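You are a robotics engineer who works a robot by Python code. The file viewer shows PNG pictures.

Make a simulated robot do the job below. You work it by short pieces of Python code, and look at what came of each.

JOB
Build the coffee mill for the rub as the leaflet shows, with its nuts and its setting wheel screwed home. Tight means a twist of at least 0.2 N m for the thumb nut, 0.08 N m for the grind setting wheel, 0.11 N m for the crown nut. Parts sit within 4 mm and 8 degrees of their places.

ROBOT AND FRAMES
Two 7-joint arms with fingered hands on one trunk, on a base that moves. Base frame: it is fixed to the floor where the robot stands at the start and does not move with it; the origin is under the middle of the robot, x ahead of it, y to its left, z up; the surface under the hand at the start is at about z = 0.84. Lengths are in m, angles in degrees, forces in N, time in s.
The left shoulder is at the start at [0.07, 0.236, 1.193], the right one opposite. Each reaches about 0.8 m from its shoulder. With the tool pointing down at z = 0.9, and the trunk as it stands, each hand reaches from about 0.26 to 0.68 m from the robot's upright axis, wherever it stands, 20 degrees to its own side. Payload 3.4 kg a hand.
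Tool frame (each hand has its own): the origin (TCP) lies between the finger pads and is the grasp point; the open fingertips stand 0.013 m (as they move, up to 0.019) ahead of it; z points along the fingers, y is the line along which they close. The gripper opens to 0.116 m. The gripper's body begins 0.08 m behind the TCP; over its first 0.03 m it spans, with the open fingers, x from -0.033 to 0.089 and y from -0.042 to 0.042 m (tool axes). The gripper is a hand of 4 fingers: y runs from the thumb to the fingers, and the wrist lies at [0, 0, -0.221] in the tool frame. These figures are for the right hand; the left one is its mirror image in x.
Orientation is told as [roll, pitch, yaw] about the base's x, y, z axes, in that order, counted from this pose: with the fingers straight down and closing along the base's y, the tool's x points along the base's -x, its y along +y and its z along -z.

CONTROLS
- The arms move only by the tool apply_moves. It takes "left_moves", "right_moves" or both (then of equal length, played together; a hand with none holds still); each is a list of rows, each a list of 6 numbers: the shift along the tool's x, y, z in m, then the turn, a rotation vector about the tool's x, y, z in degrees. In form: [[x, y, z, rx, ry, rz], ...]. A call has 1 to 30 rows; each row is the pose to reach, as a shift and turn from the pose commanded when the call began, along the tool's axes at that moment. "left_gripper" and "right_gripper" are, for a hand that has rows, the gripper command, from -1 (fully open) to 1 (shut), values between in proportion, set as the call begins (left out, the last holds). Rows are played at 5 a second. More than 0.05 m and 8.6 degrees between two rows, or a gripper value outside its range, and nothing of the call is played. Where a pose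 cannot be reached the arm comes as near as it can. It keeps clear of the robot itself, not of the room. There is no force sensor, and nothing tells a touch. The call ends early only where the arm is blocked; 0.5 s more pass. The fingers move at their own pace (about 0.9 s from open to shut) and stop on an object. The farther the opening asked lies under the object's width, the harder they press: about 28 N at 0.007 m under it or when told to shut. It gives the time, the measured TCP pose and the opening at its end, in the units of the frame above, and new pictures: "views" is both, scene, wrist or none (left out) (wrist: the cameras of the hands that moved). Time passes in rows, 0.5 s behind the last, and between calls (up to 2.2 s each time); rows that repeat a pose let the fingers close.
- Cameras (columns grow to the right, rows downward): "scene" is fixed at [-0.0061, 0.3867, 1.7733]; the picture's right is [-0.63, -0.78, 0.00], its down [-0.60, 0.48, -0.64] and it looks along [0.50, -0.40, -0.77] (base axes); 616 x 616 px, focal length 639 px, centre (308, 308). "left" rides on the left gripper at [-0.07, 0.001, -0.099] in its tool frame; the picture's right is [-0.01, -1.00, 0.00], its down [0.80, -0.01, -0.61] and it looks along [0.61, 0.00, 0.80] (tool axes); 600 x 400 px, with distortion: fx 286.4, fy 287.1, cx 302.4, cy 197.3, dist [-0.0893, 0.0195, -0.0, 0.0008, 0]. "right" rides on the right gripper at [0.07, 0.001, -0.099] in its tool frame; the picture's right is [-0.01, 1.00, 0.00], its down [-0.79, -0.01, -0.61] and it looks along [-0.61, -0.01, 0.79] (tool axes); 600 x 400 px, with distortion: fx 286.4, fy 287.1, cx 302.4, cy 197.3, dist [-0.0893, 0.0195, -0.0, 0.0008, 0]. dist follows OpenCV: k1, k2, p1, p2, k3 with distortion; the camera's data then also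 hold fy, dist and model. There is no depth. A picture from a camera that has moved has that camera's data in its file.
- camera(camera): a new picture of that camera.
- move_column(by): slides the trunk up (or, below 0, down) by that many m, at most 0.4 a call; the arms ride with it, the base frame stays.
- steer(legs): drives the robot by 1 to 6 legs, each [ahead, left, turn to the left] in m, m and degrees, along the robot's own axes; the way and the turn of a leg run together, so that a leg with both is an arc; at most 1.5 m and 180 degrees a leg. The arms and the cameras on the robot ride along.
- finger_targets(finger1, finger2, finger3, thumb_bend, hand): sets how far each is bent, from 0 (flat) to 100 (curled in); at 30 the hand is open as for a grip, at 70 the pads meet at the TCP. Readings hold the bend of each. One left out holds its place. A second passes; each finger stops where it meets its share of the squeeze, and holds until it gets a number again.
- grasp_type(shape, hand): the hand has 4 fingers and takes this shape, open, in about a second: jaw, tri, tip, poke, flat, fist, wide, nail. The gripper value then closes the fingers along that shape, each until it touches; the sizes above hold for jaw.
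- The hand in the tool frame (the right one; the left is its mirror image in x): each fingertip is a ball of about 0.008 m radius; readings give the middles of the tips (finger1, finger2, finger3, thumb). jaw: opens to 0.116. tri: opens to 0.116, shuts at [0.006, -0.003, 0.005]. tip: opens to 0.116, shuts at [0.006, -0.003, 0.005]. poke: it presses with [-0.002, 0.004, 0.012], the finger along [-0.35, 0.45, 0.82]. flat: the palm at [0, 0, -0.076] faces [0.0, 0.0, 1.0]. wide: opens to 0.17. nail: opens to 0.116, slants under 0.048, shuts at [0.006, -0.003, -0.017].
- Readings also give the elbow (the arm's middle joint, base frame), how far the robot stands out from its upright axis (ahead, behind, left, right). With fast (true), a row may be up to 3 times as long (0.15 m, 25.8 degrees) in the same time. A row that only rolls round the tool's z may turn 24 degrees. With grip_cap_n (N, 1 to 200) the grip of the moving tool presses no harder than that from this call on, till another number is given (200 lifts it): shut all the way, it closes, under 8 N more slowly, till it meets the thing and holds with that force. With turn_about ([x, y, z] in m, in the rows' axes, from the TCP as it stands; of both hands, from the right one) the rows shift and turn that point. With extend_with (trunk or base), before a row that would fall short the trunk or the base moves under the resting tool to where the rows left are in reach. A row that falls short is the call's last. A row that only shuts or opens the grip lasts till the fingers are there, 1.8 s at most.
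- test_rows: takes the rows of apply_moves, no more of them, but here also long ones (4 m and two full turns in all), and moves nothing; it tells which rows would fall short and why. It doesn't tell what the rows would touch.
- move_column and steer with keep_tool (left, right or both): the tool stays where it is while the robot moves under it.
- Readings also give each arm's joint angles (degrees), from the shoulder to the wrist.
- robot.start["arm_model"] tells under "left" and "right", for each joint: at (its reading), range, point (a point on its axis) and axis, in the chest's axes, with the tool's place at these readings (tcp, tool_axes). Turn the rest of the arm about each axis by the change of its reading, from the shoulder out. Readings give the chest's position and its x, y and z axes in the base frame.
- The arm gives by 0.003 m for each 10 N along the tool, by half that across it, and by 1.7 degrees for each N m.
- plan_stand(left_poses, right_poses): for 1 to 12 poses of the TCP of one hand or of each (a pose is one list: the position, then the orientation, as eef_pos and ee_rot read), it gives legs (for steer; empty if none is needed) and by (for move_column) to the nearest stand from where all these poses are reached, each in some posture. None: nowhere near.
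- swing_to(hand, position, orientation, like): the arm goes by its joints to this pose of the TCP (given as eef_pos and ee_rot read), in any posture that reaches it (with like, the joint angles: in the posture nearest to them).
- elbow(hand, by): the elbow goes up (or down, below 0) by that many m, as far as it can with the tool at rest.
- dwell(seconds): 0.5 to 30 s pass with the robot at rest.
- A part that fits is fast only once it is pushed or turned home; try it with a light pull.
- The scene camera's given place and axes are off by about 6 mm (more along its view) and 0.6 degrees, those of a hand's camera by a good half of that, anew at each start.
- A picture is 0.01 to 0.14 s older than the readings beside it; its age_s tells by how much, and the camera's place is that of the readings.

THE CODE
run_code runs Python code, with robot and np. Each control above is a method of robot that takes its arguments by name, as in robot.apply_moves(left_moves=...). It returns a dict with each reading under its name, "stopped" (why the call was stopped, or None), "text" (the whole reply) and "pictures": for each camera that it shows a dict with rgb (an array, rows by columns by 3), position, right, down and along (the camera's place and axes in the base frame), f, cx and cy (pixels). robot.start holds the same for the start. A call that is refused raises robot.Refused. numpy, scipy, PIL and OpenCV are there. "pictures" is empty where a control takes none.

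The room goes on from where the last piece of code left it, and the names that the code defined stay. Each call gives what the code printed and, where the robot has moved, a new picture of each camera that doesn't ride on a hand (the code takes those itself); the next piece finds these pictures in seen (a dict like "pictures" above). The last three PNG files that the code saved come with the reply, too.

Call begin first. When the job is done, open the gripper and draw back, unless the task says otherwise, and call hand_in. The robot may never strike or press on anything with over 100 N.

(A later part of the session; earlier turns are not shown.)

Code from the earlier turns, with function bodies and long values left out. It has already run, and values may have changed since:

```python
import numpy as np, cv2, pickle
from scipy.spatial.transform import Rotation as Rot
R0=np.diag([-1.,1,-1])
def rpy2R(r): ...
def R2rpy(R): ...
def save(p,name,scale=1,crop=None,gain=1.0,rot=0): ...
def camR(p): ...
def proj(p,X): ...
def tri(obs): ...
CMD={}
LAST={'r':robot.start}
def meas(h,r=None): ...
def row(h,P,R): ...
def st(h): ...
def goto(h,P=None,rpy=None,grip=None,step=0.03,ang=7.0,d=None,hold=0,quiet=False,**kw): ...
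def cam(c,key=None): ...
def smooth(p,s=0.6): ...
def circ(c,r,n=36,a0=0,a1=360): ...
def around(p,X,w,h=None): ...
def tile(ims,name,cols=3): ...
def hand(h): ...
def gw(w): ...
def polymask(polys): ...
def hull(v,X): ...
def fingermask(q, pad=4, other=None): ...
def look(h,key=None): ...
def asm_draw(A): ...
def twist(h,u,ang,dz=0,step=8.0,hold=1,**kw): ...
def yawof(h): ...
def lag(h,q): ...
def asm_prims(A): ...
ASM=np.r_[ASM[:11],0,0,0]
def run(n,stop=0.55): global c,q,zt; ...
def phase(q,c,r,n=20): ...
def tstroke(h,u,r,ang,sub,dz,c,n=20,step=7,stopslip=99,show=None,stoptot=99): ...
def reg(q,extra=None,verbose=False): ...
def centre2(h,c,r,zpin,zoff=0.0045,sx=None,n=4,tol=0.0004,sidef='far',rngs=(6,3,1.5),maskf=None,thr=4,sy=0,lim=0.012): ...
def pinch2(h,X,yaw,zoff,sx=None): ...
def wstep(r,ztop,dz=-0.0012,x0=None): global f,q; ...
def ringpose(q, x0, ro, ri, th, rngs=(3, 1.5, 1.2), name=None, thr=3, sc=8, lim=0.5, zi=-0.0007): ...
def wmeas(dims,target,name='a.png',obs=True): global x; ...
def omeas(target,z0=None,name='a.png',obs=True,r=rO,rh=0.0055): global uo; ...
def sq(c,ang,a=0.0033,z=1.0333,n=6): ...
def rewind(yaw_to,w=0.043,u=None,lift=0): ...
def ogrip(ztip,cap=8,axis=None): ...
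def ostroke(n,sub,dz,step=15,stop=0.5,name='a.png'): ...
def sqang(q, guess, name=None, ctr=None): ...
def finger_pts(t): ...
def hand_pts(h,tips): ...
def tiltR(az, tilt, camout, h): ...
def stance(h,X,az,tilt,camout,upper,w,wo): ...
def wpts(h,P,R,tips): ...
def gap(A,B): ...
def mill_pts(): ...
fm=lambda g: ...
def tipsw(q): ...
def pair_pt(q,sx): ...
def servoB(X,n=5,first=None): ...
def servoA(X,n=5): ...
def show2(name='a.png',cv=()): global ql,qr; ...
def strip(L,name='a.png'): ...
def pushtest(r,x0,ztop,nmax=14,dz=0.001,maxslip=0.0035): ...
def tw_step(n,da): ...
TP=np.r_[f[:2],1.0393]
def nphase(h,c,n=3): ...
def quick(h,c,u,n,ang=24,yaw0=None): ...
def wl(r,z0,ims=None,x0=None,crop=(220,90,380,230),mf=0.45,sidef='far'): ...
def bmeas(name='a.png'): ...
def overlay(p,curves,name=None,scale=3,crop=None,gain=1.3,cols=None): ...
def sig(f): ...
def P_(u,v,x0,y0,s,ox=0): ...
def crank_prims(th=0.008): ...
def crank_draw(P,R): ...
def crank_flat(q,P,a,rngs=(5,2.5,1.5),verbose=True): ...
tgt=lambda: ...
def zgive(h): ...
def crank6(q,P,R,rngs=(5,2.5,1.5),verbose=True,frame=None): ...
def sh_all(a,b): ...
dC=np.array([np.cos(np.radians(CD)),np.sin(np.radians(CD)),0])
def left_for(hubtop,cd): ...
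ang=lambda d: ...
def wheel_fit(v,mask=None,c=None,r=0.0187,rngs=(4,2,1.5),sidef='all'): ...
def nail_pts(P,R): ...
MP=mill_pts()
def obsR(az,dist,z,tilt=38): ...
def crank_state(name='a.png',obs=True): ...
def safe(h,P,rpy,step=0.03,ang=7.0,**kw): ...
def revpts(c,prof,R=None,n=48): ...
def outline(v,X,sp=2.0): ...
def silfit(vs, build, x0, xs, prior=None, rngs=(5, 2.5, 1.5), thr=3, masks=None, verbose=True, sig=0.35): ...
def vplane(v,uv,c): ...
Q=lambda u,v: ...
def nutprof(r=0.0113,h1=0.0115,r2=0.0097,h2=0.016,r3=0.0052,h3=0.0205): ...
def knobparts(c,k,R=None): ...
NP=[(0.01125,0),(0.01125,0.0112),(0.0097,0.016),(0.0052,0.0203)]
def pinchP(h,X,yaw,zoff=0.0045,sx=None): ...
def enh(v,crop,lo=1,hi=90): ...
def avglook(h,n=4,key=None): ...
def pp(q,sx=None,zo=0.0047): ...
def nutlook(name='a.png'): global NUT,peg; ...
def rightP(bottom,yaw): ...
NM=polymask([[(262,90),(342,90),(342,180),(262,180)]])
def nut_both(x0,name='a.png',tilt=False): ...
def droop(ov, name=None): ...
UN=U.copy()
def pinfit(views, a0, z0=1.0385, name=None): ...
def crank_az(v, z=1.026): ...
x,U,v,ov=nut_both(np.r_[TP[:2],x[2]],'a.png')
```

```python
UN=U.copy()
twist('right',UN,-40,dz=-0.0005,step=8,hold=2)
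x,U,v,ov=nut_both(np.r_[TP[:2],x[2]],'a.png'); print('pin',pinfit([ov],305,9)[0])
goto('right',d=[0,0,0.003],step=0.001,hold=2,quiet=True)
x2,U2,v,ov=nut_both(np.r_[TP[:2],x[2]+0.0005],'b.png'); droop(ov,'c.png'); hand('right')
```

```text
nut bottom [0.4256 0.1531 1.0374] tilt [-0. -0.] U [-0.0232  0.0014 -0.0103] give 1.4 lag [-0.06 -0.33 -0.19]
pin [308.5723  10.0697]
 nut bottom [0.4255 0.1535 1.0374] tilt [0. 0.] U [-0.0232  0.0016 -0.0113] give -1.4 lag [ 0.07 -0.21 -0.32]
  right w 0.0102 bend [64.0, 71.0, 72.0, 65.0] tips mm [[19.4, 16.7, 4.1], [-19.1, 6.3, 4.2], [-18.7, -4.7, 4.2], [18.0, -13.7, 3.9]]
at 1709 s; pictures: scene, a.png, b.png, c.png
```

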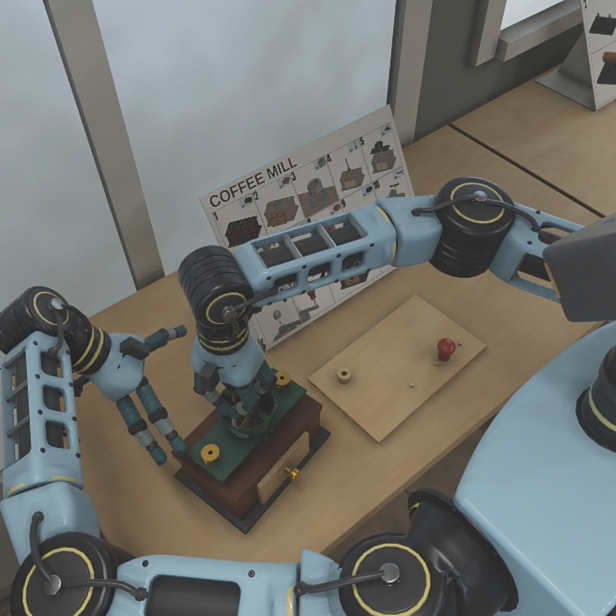

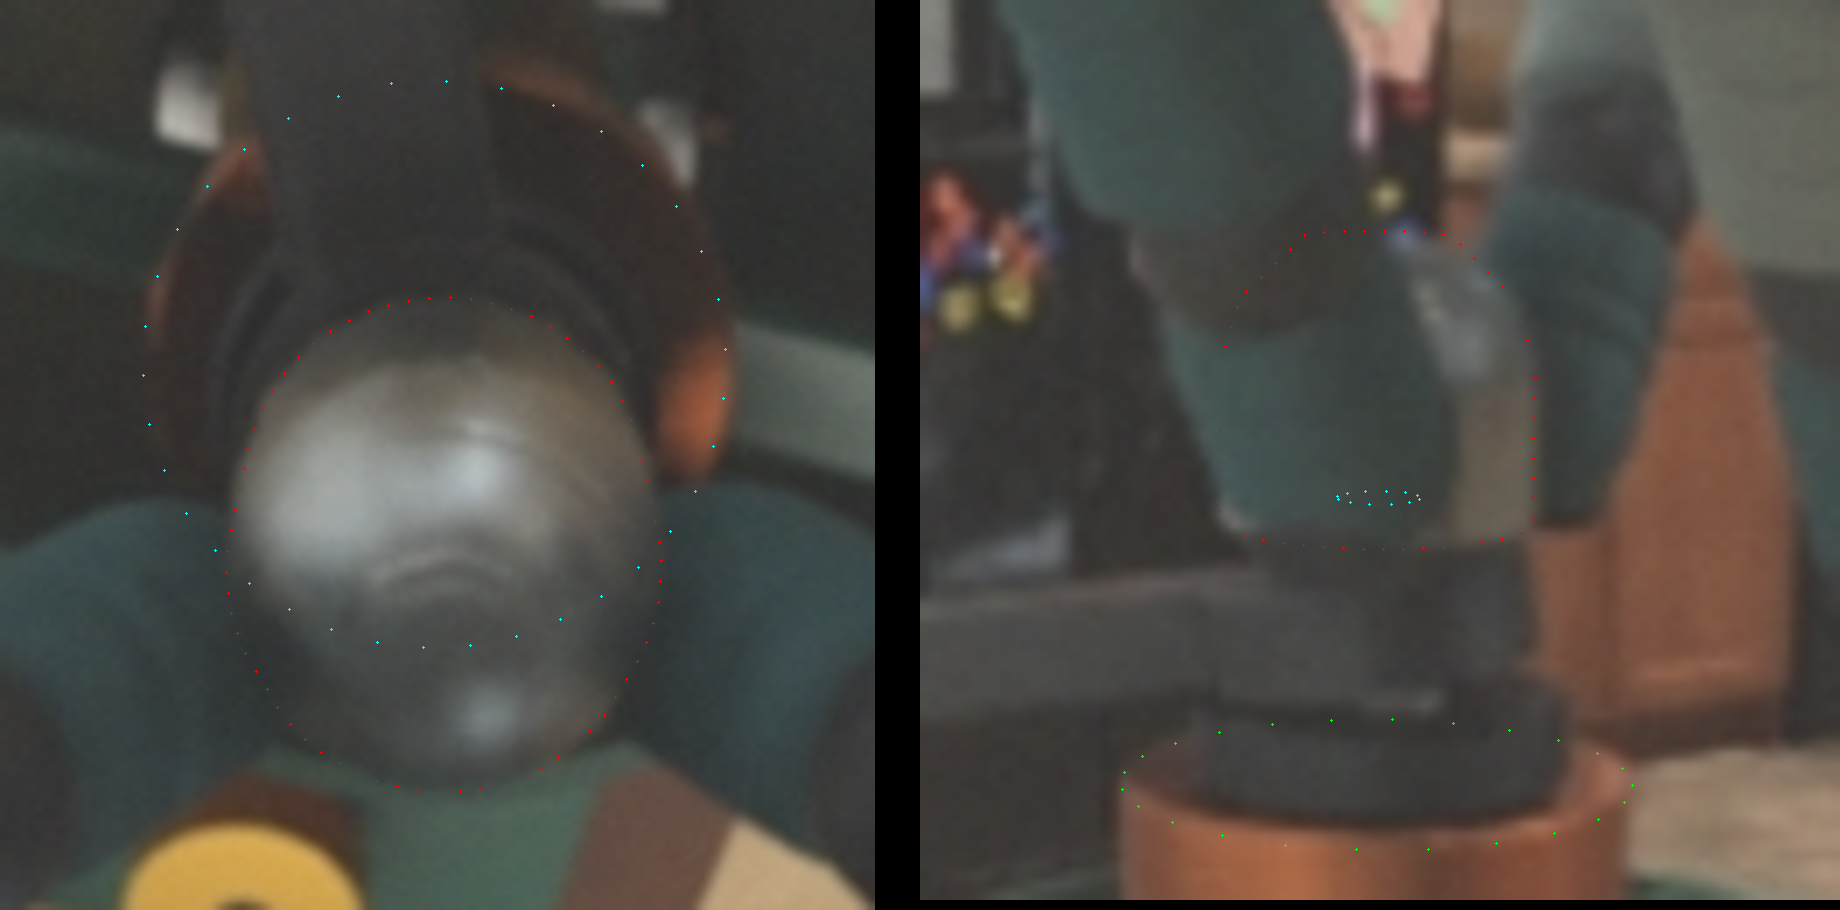

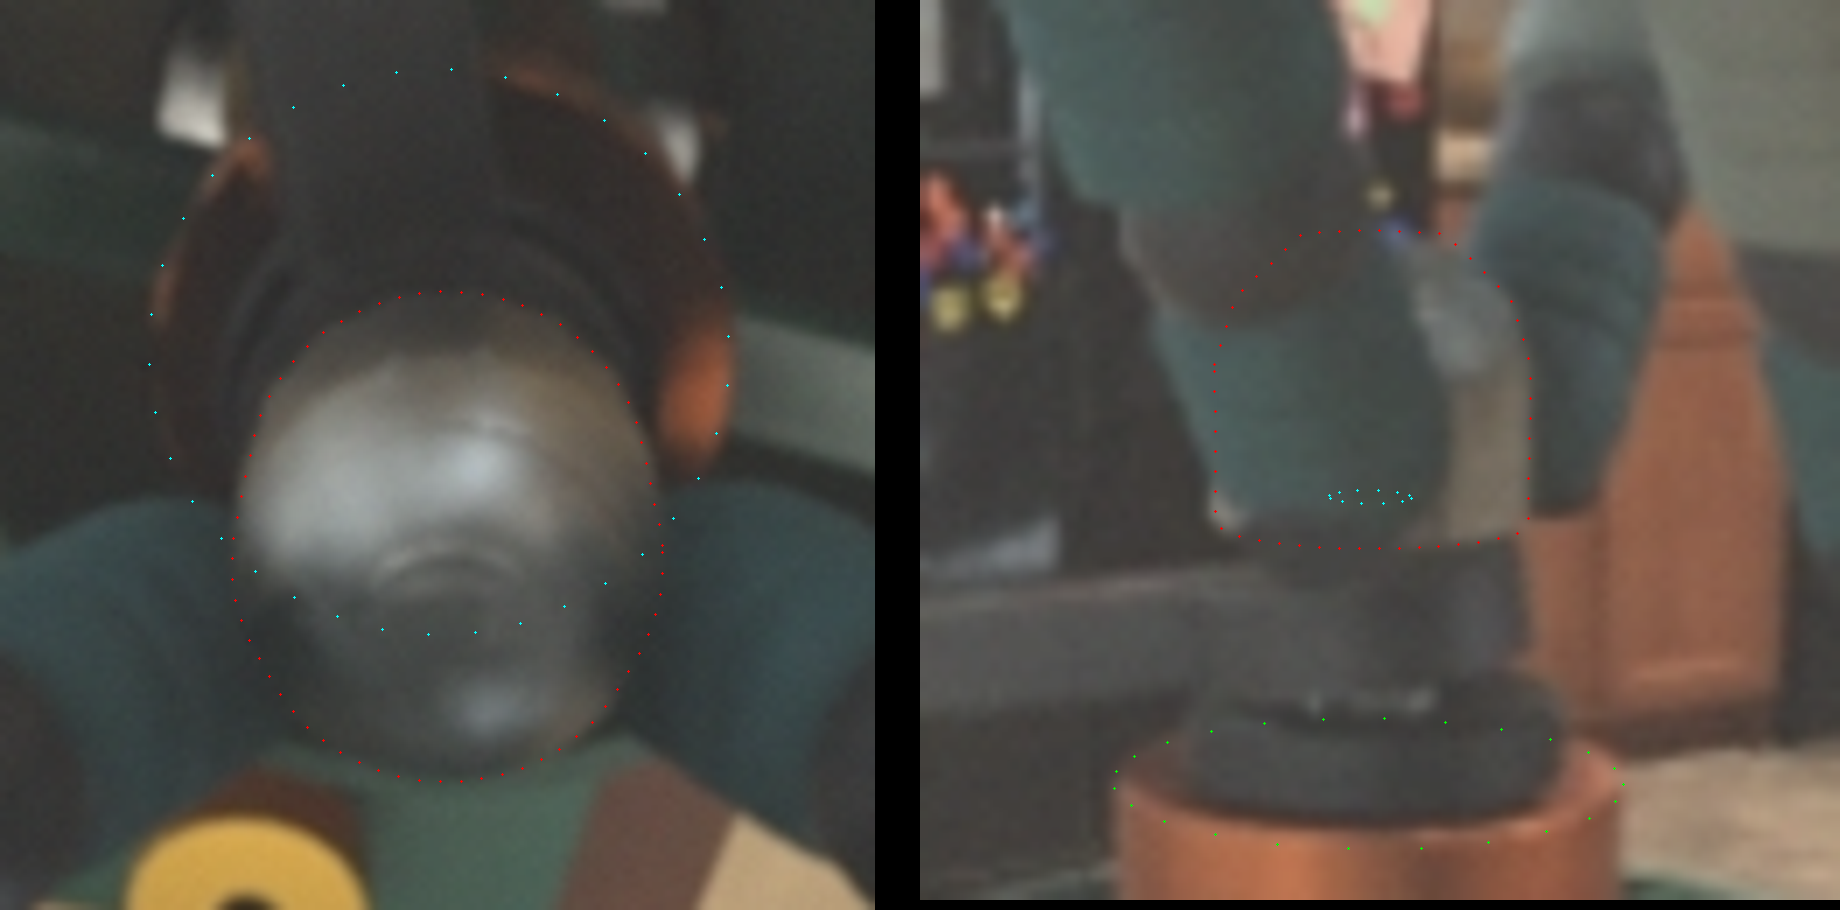

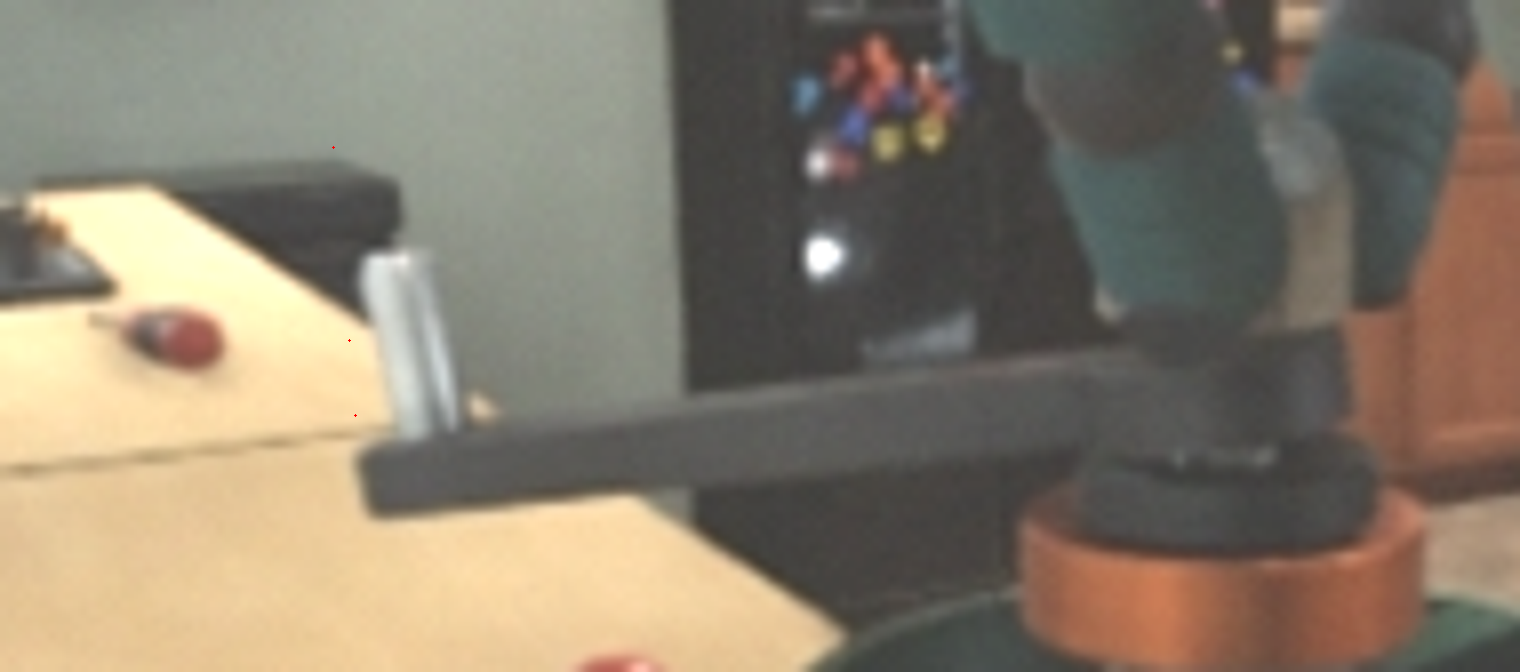

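```python
goto('right',grip=gw(0.038),hold=3,quiet=True)
UP={'right':np.array([-0.0187,0.0008,-0.0042]),'left':np.array([0.0187,-0.0003,-0.0045])}
CRK=308.6
def crankmask(v,a=None):
    a=np.radians(CRK if a is None else a); d=np.array([np.cos(a),np.sin(a),0]); n=np.cross([0,0,1],d)
    X=np.vstack([TP+[0,0,-0.011]+(0.1*d+[0,0,-0.007])*t+s*(0.009+0.006*t)*n+[0,0,dz] for t in np.linspace(0,1,8) for s in(-1,1) for dz in(-0.011,0.011)])
    cz=(X-v['position'])@camR(v); X=X[(cz[:,2]>0.03)&(np.hypot(cz[:,0],cz[:,1])<1.35*cz[:,2])]
    return polymask([hull(v,X)[:,0].astype(int)])
def hreg(h,key=None):
    q=look(h,key); m=crankmask(q)|polymask([hull(q,revpts([TP[0],TP[1],1.01],[(0.02,0),(0.015,0.05)]))[:,0].astype(int)])
    v=reg(q,extra=m); tp,tR=v['T']; return v,tp+tR@R0@UP[h],(v['T'][0]-q['T'][0])
def cmdpt(h): p,R=CMD[h]; return p+R@R0@UP[h]
v,p,d=hreg('right'); print(yawof('right'),(p-TP)*1000,d*1000)
goto('right',d=np.r_[TP[:2]-p[:2],1.0462-p[2]],hold=1,quiet=True)
OFF={}
for y in (183,155,128,100,73):
    twist('right',UP['right'],y-yawof('right')%360,hold=1)
    v,p,d=hreg('right'); OFF[y]=p-cmdpt('right'); print(y,'pt-axis mm',np.round((p-TP)*1000,1),'off',np.round(OFF[y]*1000,1),'reg',np.round(d*1000,1),'lag',np.round(lag('right',v),2))
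    if y==183: ov=reg(look('left')); droop(ov,'c.png')
```

```text
118.00000000000001 [-1.2789  3.5044  7.2483] [-0.0457  1.1943  0.0579]
183 pt-axis mm [ 0.1 -0.3  7. ] off [3.3 0.6 0.7] reg [0.8 1.2 0.7] lag [ 0.09 -0.24  0.07]
155 pt-axis mm [-0.2 -0.   7.2] off [3.  0.8 0.9] reg [ 1.1  0.6 -0.3] lag [-0.01 -0.05  0.14]
128 pt-axis mm [0.5 1.1 6.8] off [3.7 2.  0.5] reg [0.6 0.4 0.5] lag [ 0.09  0.06 -0.01]
100 pt-axis mm [0.2 0.8 7.4] off [3.4 1.7 1.1] reg [ 0.4  1.1 -0.3] lag [ 0.16 -0.1   0.11]
73 pt-axis mm [0.2 0.2 6.5] off [3.4 1.1 0.2] reg [0.8 0.  0.2] lag [ 0.25 -0.18  0.25]
at 1720 s; pictures: scene, c.png
```

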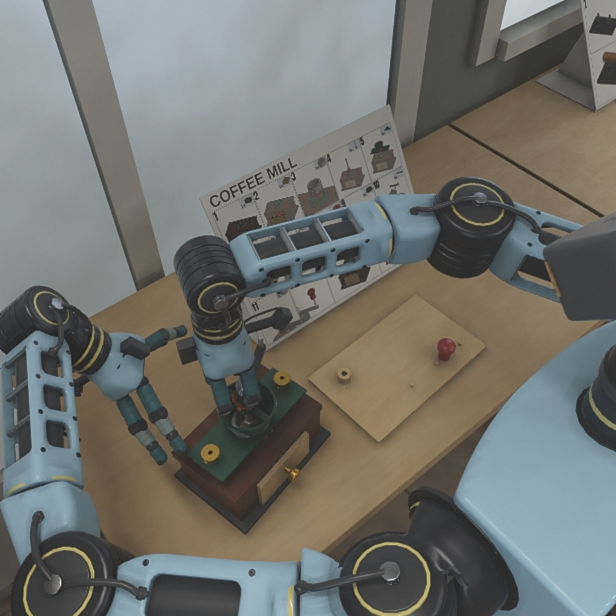

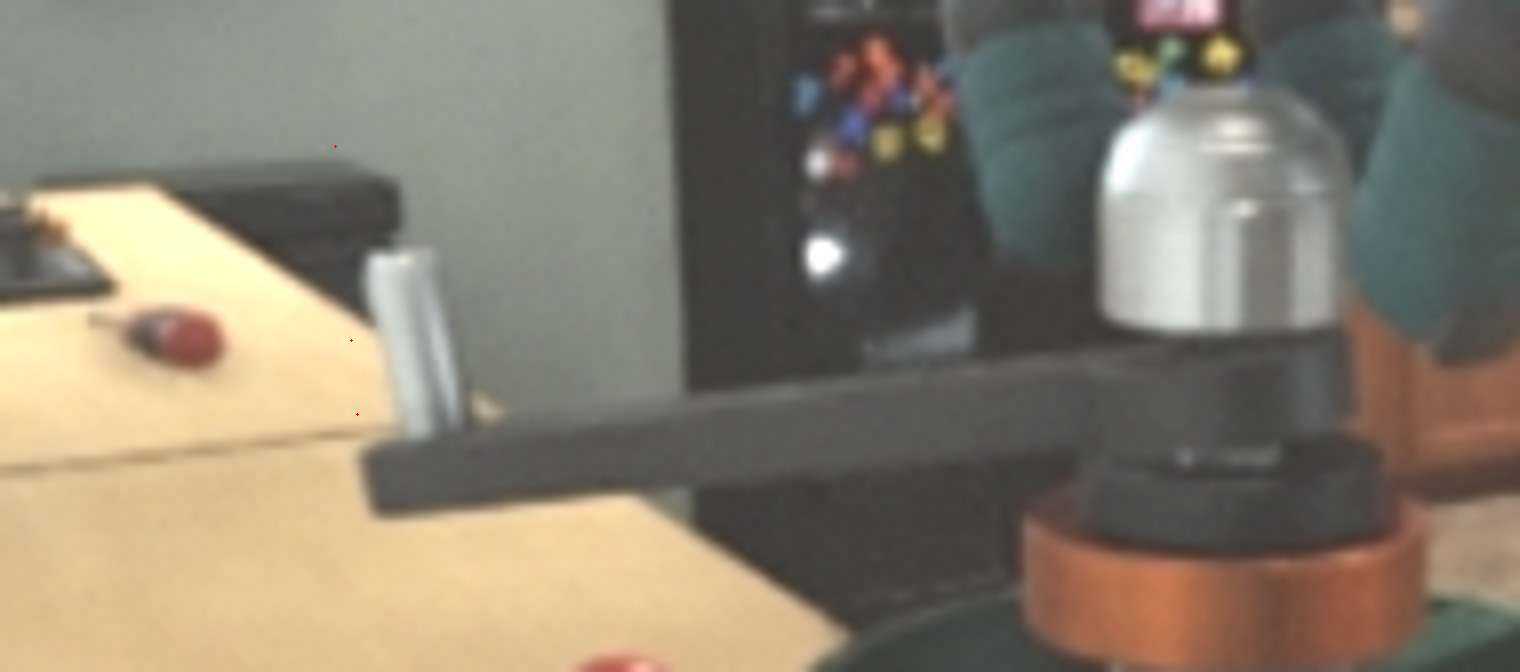

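```python
NZ=1.0374; DROOP=10.; LOG=[]
def sidemeas(name=None,oh='left'):
    global NZ,CRK,DROOP
    o=look(oh,'side'); ov=reg(o)
    lat=np.cross([0,0,1],ov['position']-TP); lat/=np.linalg.norm(lat)
    x=silfit([ov],lambda x:[revpts(np.r_[TP[:2],x[0]]+x[1]*lat,NP)],[NZ,0],1e-3,rngs=(3,2,1.5),thr=3,verbose=False)
    pf,X=pinfit([ov],CRK,DROOP); NZ=x[0]; CRK,DROOP=pf
    im=overlay(ov,[outline(ov,revpts(np.r_[TP[:2],x[0]]+x[1]*lat,NP),3)[0],outline(ov,X,3)[0]],None,5,crop=around(ov,TP+0.045*dC+[0,0,-0.003],95,42),gain=1.6).rotate(180)
    if name: im.save(name)
    return im,x
def centre(h,z,n=2,tol=0.0007):
    for i in range(n+1):
        v,p,d=hreg(h); e=np.r_[TP[:2],z]-p
        if np.abs(e).max()<tol or i==n: break
        if np.abs(e).max()>0.005: print('far',e); LAST['bad']=True; break
        goto(h,d=0.8*e,hold=1,quiet=True)
    return e,d
def stroke(h,ang,cap=16,press=0.0010,zrel=0.0092,pitch=0.001,step=8):
    e,d=centre(h,NZ+zrel)
    if LAST['bad']: return None
    goto(h,grip=1,hold=3,grip_cap_n=cap,quiet=True); t=np.array(LAST['r'][h+'_fingertips'])
    if press: goto(h,d=[0,0,-press],quiet=True)
    twist(h,UP[h],-ang,dz=-pitch*ang/360,step=step,hold=2); t2=np.array(LAST['r'][h+'_fingertips']); g=zgive(h); lg=lag(h,{'T':meas(h)})
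    goto(h,grip=gw(0.038),hold=2,quiet=True)
    return dict(e=np.round(e*1000,1).tolist(),reg=np.round(d*1000,1).tolist(),gap=(round((t[0,1]-t[3,1])*1000,1),round((t2[0,1]-t2[3,1])*1000,1)),give=round(g,1),lag=round(lg[2],2))
ims=[]
twist('right',UP['right'],183-yawof('right')%360,hold=1)
im,x=sidemeas(); ims.append(im); print('start',round(NZ,4),round(CRK,1),round(DROOP,1))
for k in range(3):
    r=stroke('right',108)
    if LAST['bad']: break
    twist('right',UP['right'],108,dz=0.001,hold=1)
    c0=CRK; im,x=sidemeas(); ims.append(im); print(k,r,'NZ',round(NZ,4),'lat',round(x[1]*1000,1),'crank',round(CRK,1),'droop',round(DROOP,1))
    if abs(CRK-c0)>4: break
tile(ims,'a.png',2)
```

```text
start 1.0377 308.2 10.1
0 {'e': [0.0, -0.7, 0.3], 'reg': [0.3, 0.7, -0.8], 'gap': (np.float64(32.6), np.float64(31.7)), 'give': np.float64(0.9), 'lag': np.float64(0.1)} NZ 1.0377 lat 0.4 crank 307.5 droop 8.8
1 {'e': [0.6, 0.3, -0.1], 'reg': [0.1, 0.9, -0.5], 'gap': (np.float64(35.3), np.float64(31.6)), 'give': np.float64(0.2), 'lag': np.float64(0.3)} NZ 1.0378 lat -0.3 crank 307.4 droop 8.7
2 {'e': [-0.6, 0.3, 0.3], 'reg': [0.8, 1.1, 0.2], 'gap': (np.float64(32.0), np.float64(30.4)), 'give': np.float64(0.2), 'lag': np.float64(-0.2)} NZ 1.0371 lat -0.1 crank 307.3 droop 8.8
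at 1757 s; pictures: scene, a.png
```

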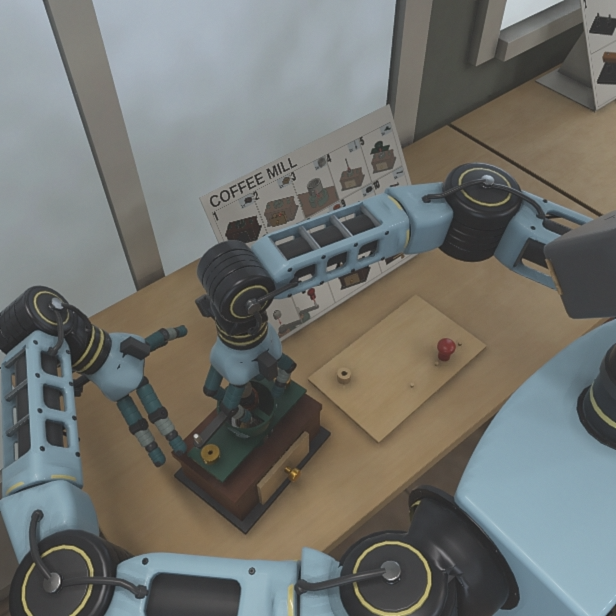

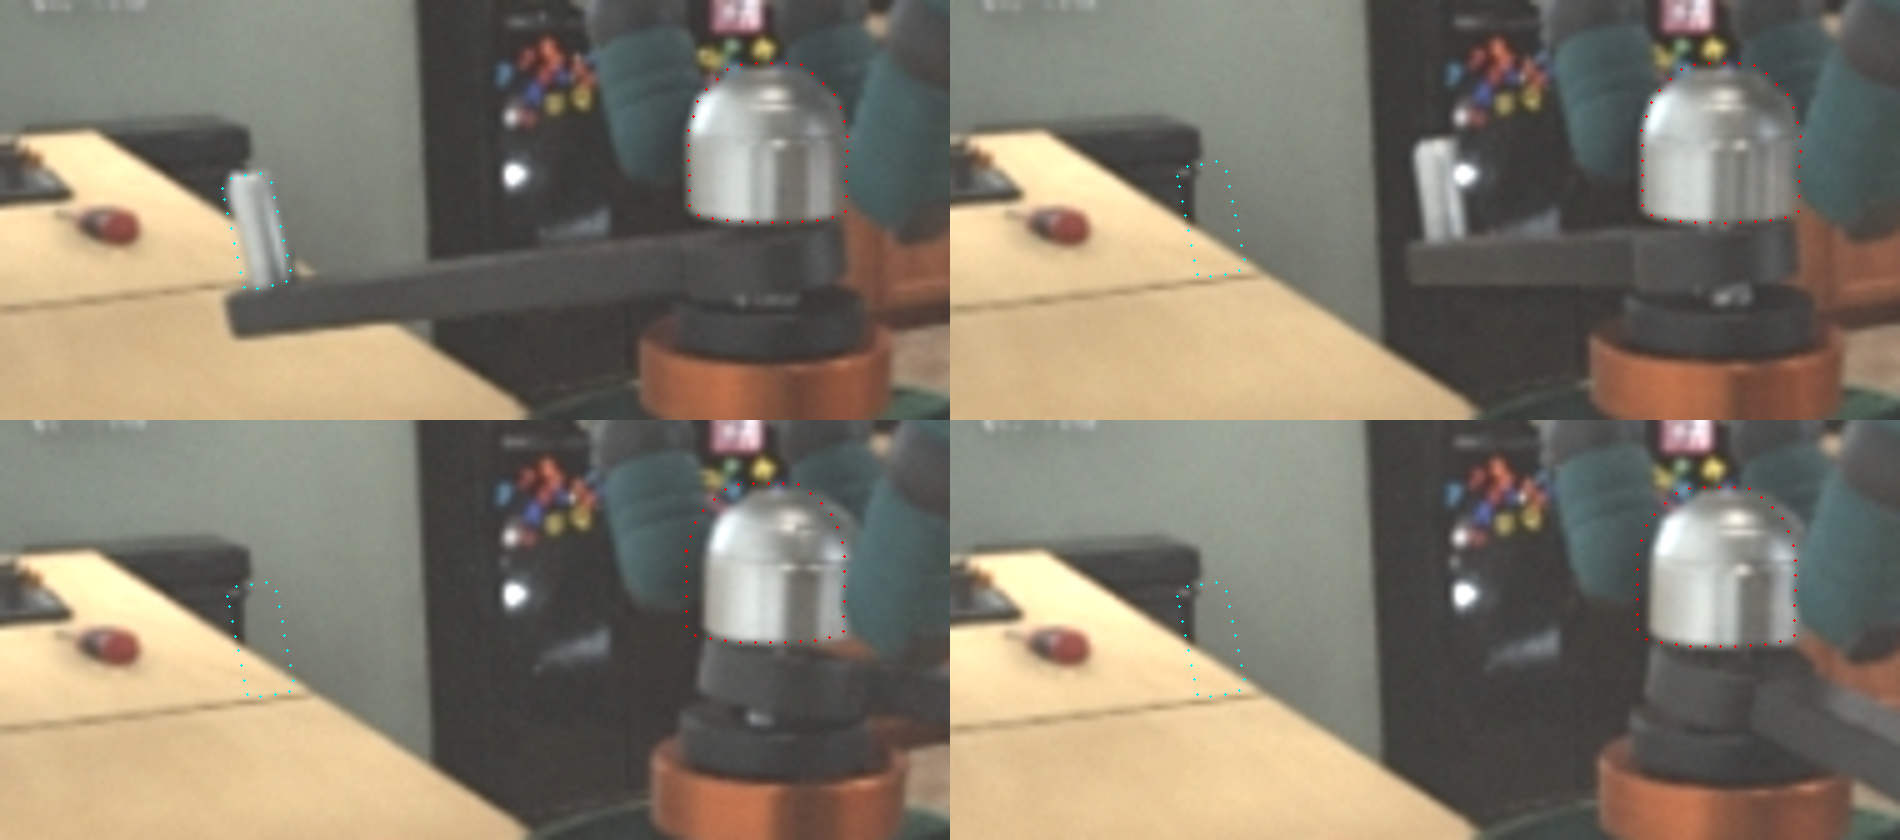

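```python
q=look('right','cn10'); o=look('left','cn10l'); s=cam('scene')
ov=reg(o,verbose=True)
overlay(ov,[asm_draw(ASM),circ([TP[0],TP[1],1.0185],0.0187)[0]],None,3,gain=1.3).rotate(180).save('a.png')
v=reg(q,extra=NM,verbose=True); overlay(v,[asm_draw(ASM),circ([TP[0],TP[1],1.0185],0.0187)[0]],'b.png',3,gain=1.4)
save(s,'c.png',5,crop=(120,320,340,540),gain=1.4)
```

```text
reg left [-0.89 -0.56 -0.13] [0.02 0.06 0.02] (137, np.float64(0.22))
  reg right [ 0.11  0.72 -0.7 ] [-0.02 -0.01 -0.04] (80, np.float64(0.14))
at 1757 s; pictures: a.png, b.png, c.png
```

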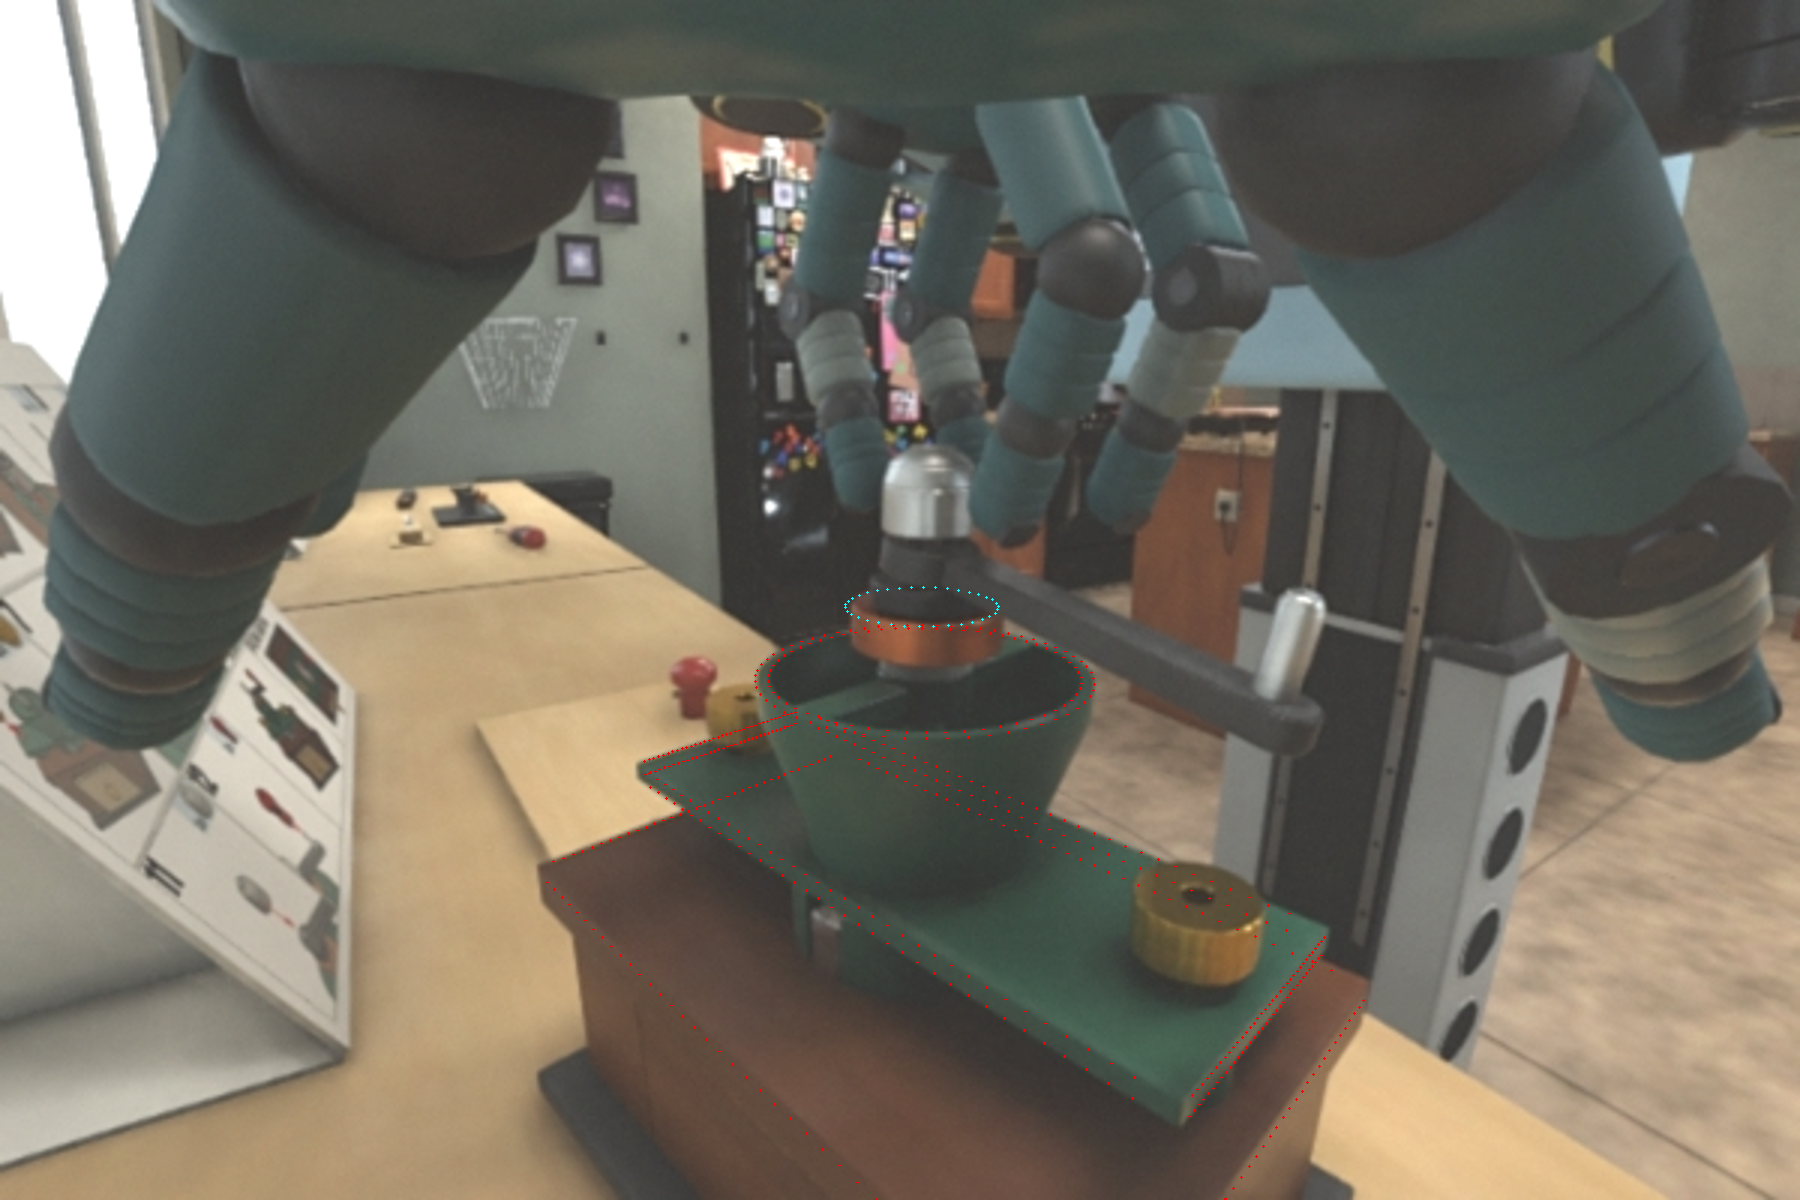

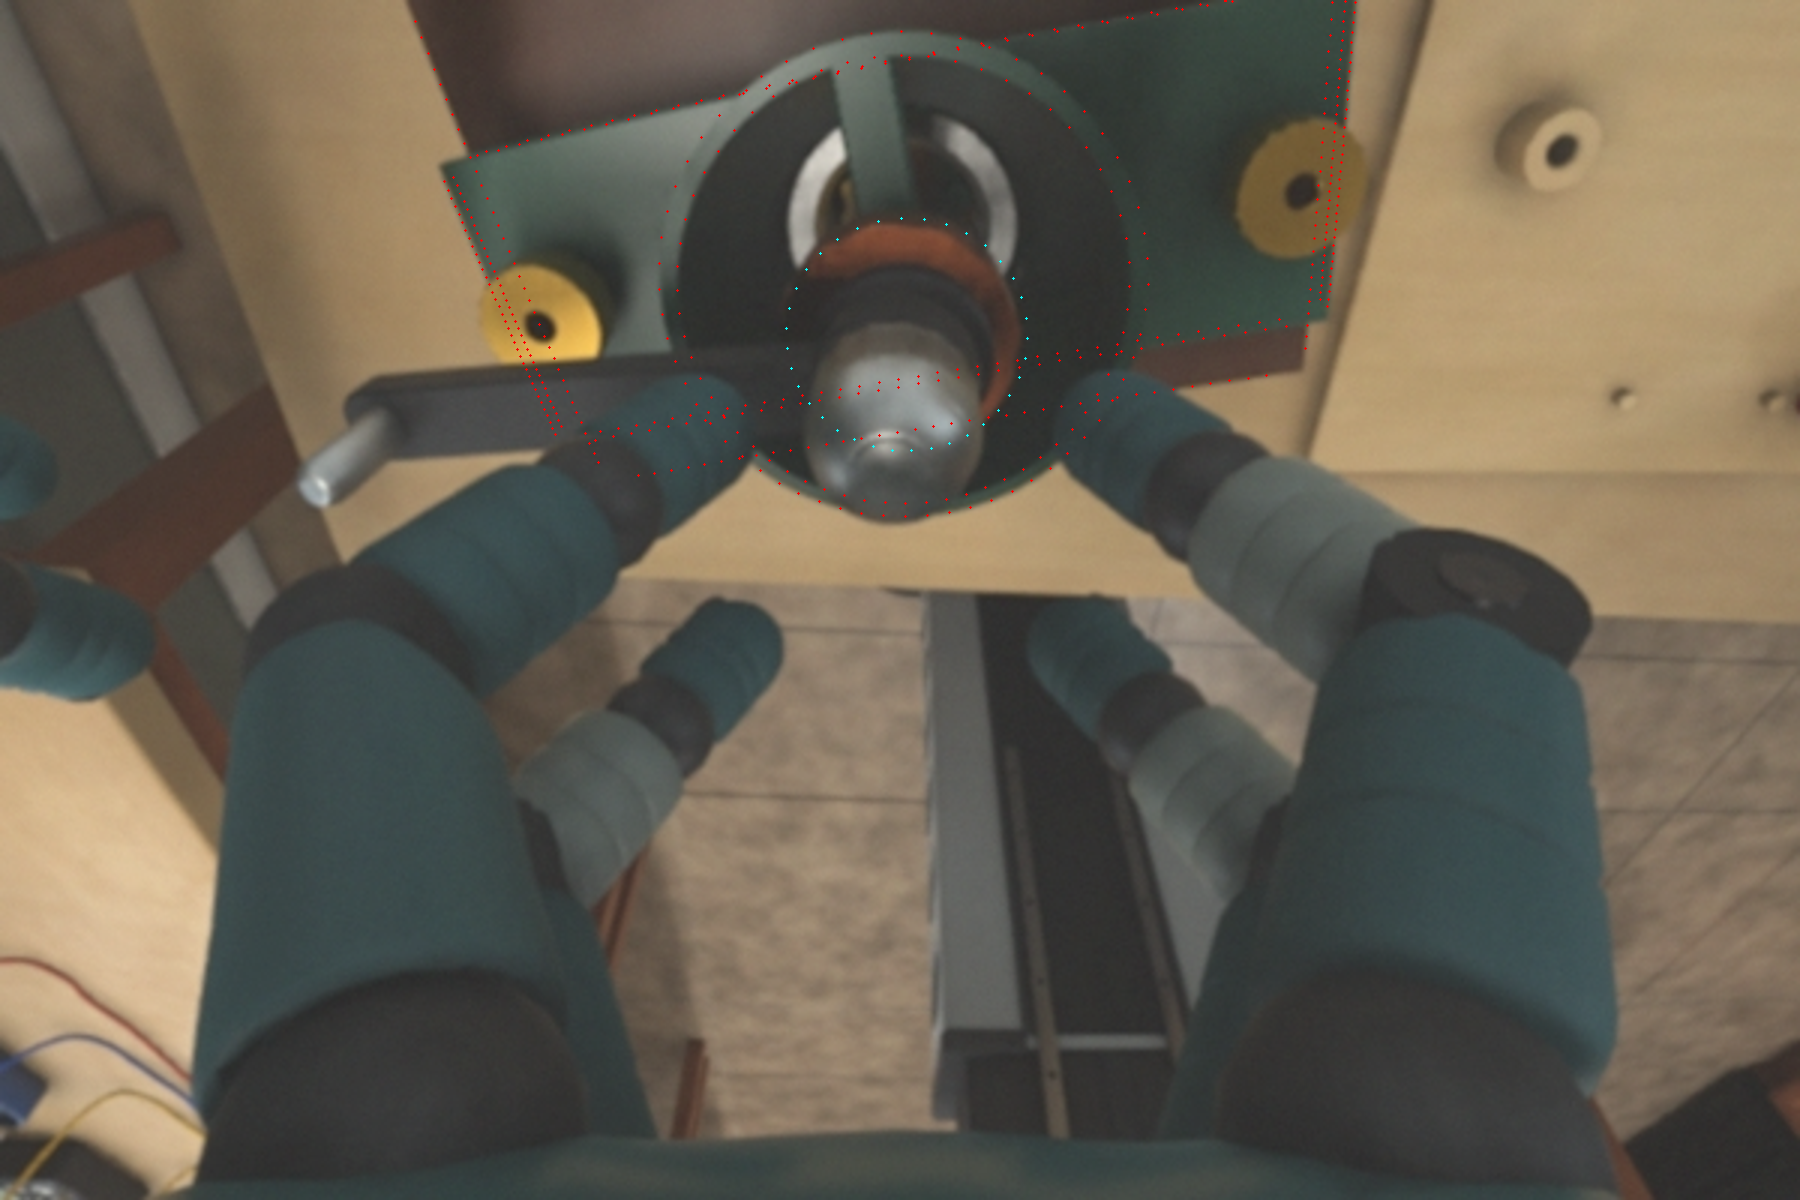

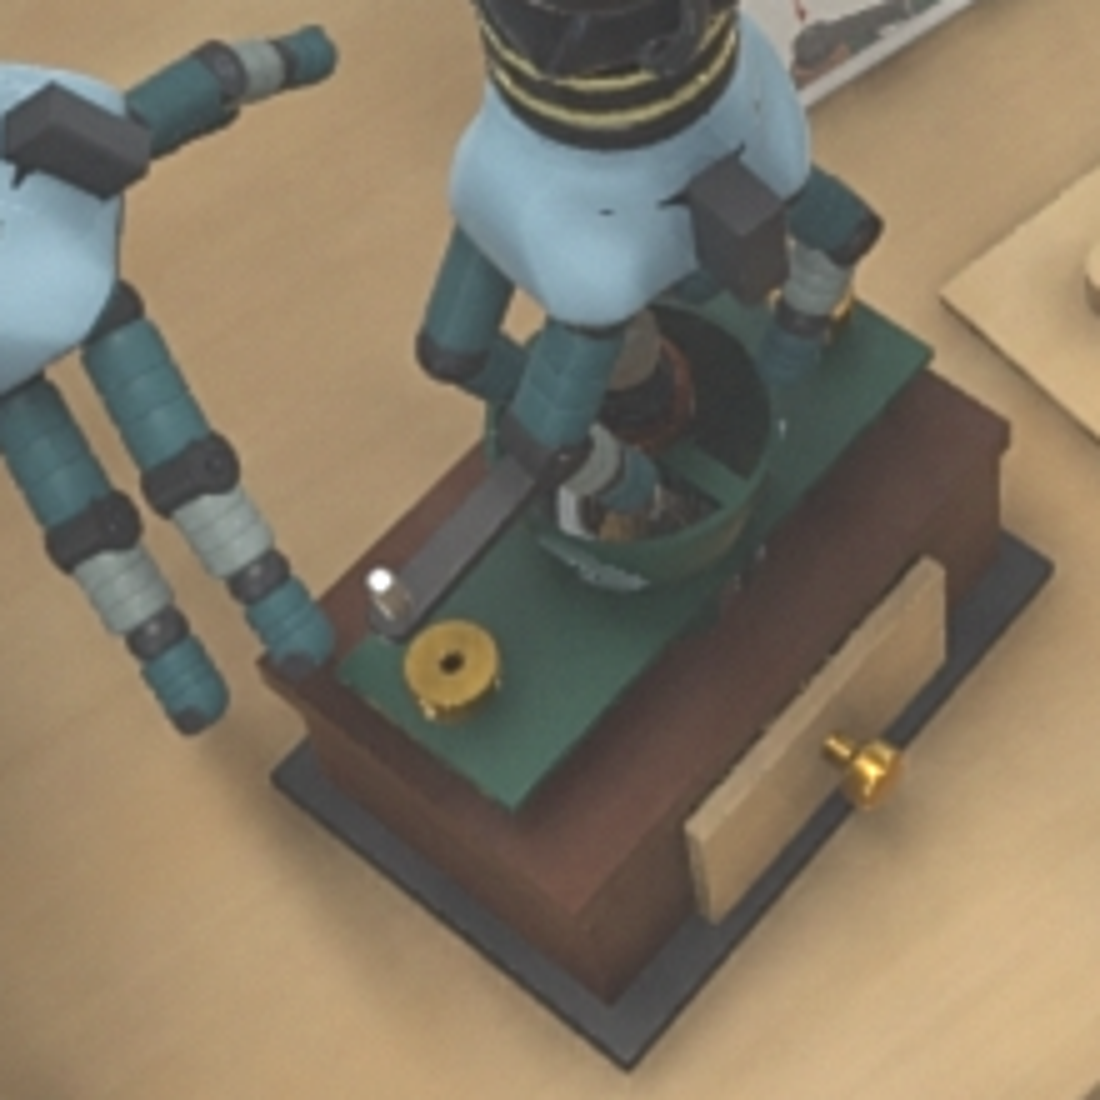

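```python
pt,r_=tri([(ov,(1800-1303)/3,(1200-597)/3),(v,317/3,490/3)]); print('pin top',pt,r_,'az',ang(pt-TP),'r',np.linalg.norm((pt-TP)[:2]))
CRK=ang(pt-TP)%360
def dirv(a): return np.array([np.cos(np.radians(a)),np.sin(np.radians(a)),0])
def rightpts(yaw,z,w=0.027,pitch=0):
    R=rpy2R([0,pitch,yaw]); P=np.r_[TP[:2],z]-R@R0@UP['right']; return wpts('right',P,R,[[0.019,w,0.005],[-0.019,w,0.005],[-0.019,-w,0.005],[0.019,-w,0.005]])
for az in (100,80,65,50):
  for tilt in (40,50):
    P,R,tips,sx=stance('left',np.r_[TP[:2],1.028]+0.072*dirv(az),az,tilt,True,True,0.017,0.017); B=wpts('left',P,R,tips)
    g1=min((gap(rightpts(az+180+d,1.042),B) for d in range(-55,56,10)),key=lambda g:g[0]); g2=min((gap(rightpts(az+d,1.042),B) for d in range(-55,56,10)),key=lambda g:g[0])
    t=robot.test_rows(left_moves=[row('left',P,R)])['text'].split('\n')[0]
    print(az,tilt,np.round(R2rpy(R)),'cam-over',round(g1[0],3),g1[1],g1[2],'| back-over',round(g2[0],3),g2[1],g2[2],'| mill',round(gap(B,MP)[0],3),t[:80])
```

```text
pin top [0.4079 0.2427 1.0376] [[-0.4, 0.3], [0.4, -0.4]] az 101.47002256118785 r 0.09063428127030829
100 40 [  0.  40. 100.] cam-over 0.033 f3 f0 | back-over 0.014 f2 f1 | mill 0.024 every row is in reach
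100 50 [ -0.  50. 100.] cam-over 0.033 f3 f0 | back-over 0.014 f2 f1 | mill 0.018 every row is in reach
80 40 [-0. 40. 80.] cam-over 0.033 f3 f0 | back-over 0.014 f2 f1 | mill 0.027 every row is in reach
80 50 [ 0. 50. 80.] cam-over 0.033 f3 f0 | back-over 0.014 f2 f1 | mill 0.021 every row is in reach
65 40 [ 0. 40. 65.] cam-over 0.033 f3 f0 | back-over 0.014 f2 f1 | mill 0.033 every row is in reach
65 50 [-0. 50. 65.] cam-over 0.033 f3 f0 | back-over 0.014 f2 f1 | mill 0.033 every row is in reach
50 40 [ 0. 40. 50.] cam-over 0.033 f3 f0 | back-over 0.014 f2 f1 | mill 0.034 every row is in reach
50 50 [-0. 50. 50.] cam-over 0.033 f3 f0 | back-over 0.014 f2 f1 | mill 0.034 every row is in reach
at 1757 s; pictures: scene
```

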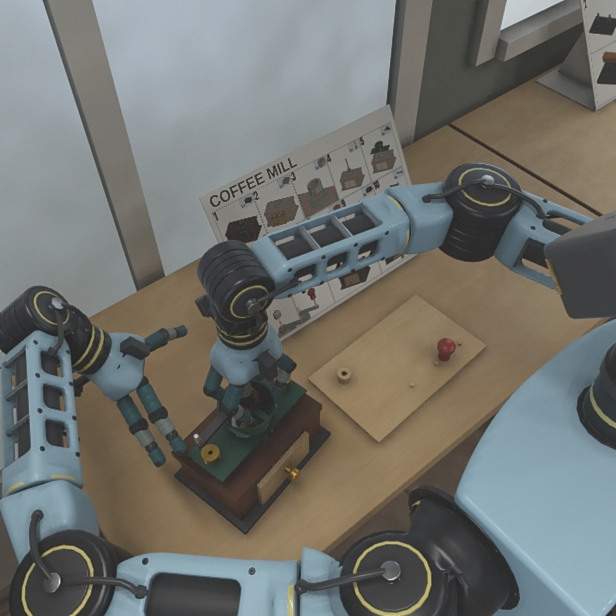

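```python
TP0=TP.copy()
def nutpos(v,ov,c,name=None,masks=None):
    x=silfit([v,ov],lambda x:[revpts(x,NP)],c,1e-3,prior=[.003]*3,masks=masks or [fingermask(v,pad=-2),None],rngs=(4,2.5,1.5),thr=2.5,verbose=False)
    if name: tile([overlay(w,[outline(w,revpts(x,NP),3)[0]],None,s_,crop=around(w,x+[0,0,0.006],int(450/s_),int(400/s_)),gain=1.5).rotate(r) for w,s_,r in((v,6,0),(ov,9,180))],name,2)
    return x
twist('right',UP['right'],281-yawof('right')%360,hold=1); st('right')
v,p,d=hreg('right'); ov=reg(look('left'))
AX=nutpos(v,ov,np.r_[TP[:2]+0.0015*dirv(CRK)[:2],1.0372],'a.png'); print('nut',AX,'pinch',p)
save(v,'b.png',2.5,gain=1.4)
```

```text
right t 1760.2 pos [0.4281 0.1339 1.0503] rot [0.1, 0.0, -78.9] dp_mm [2.9 0.2 0.5] drot [ 0.  -0.1  0.1] w 0.0384 q [95.7, -10.8, -87.2, 65.6, -85.8, 93.8, -114.2]
nut [0.4247 0.1554 1.0372] pinch [0.4252 0.153  1.0466]
at 1760 s; pictures: scene, a.png, b.png
```

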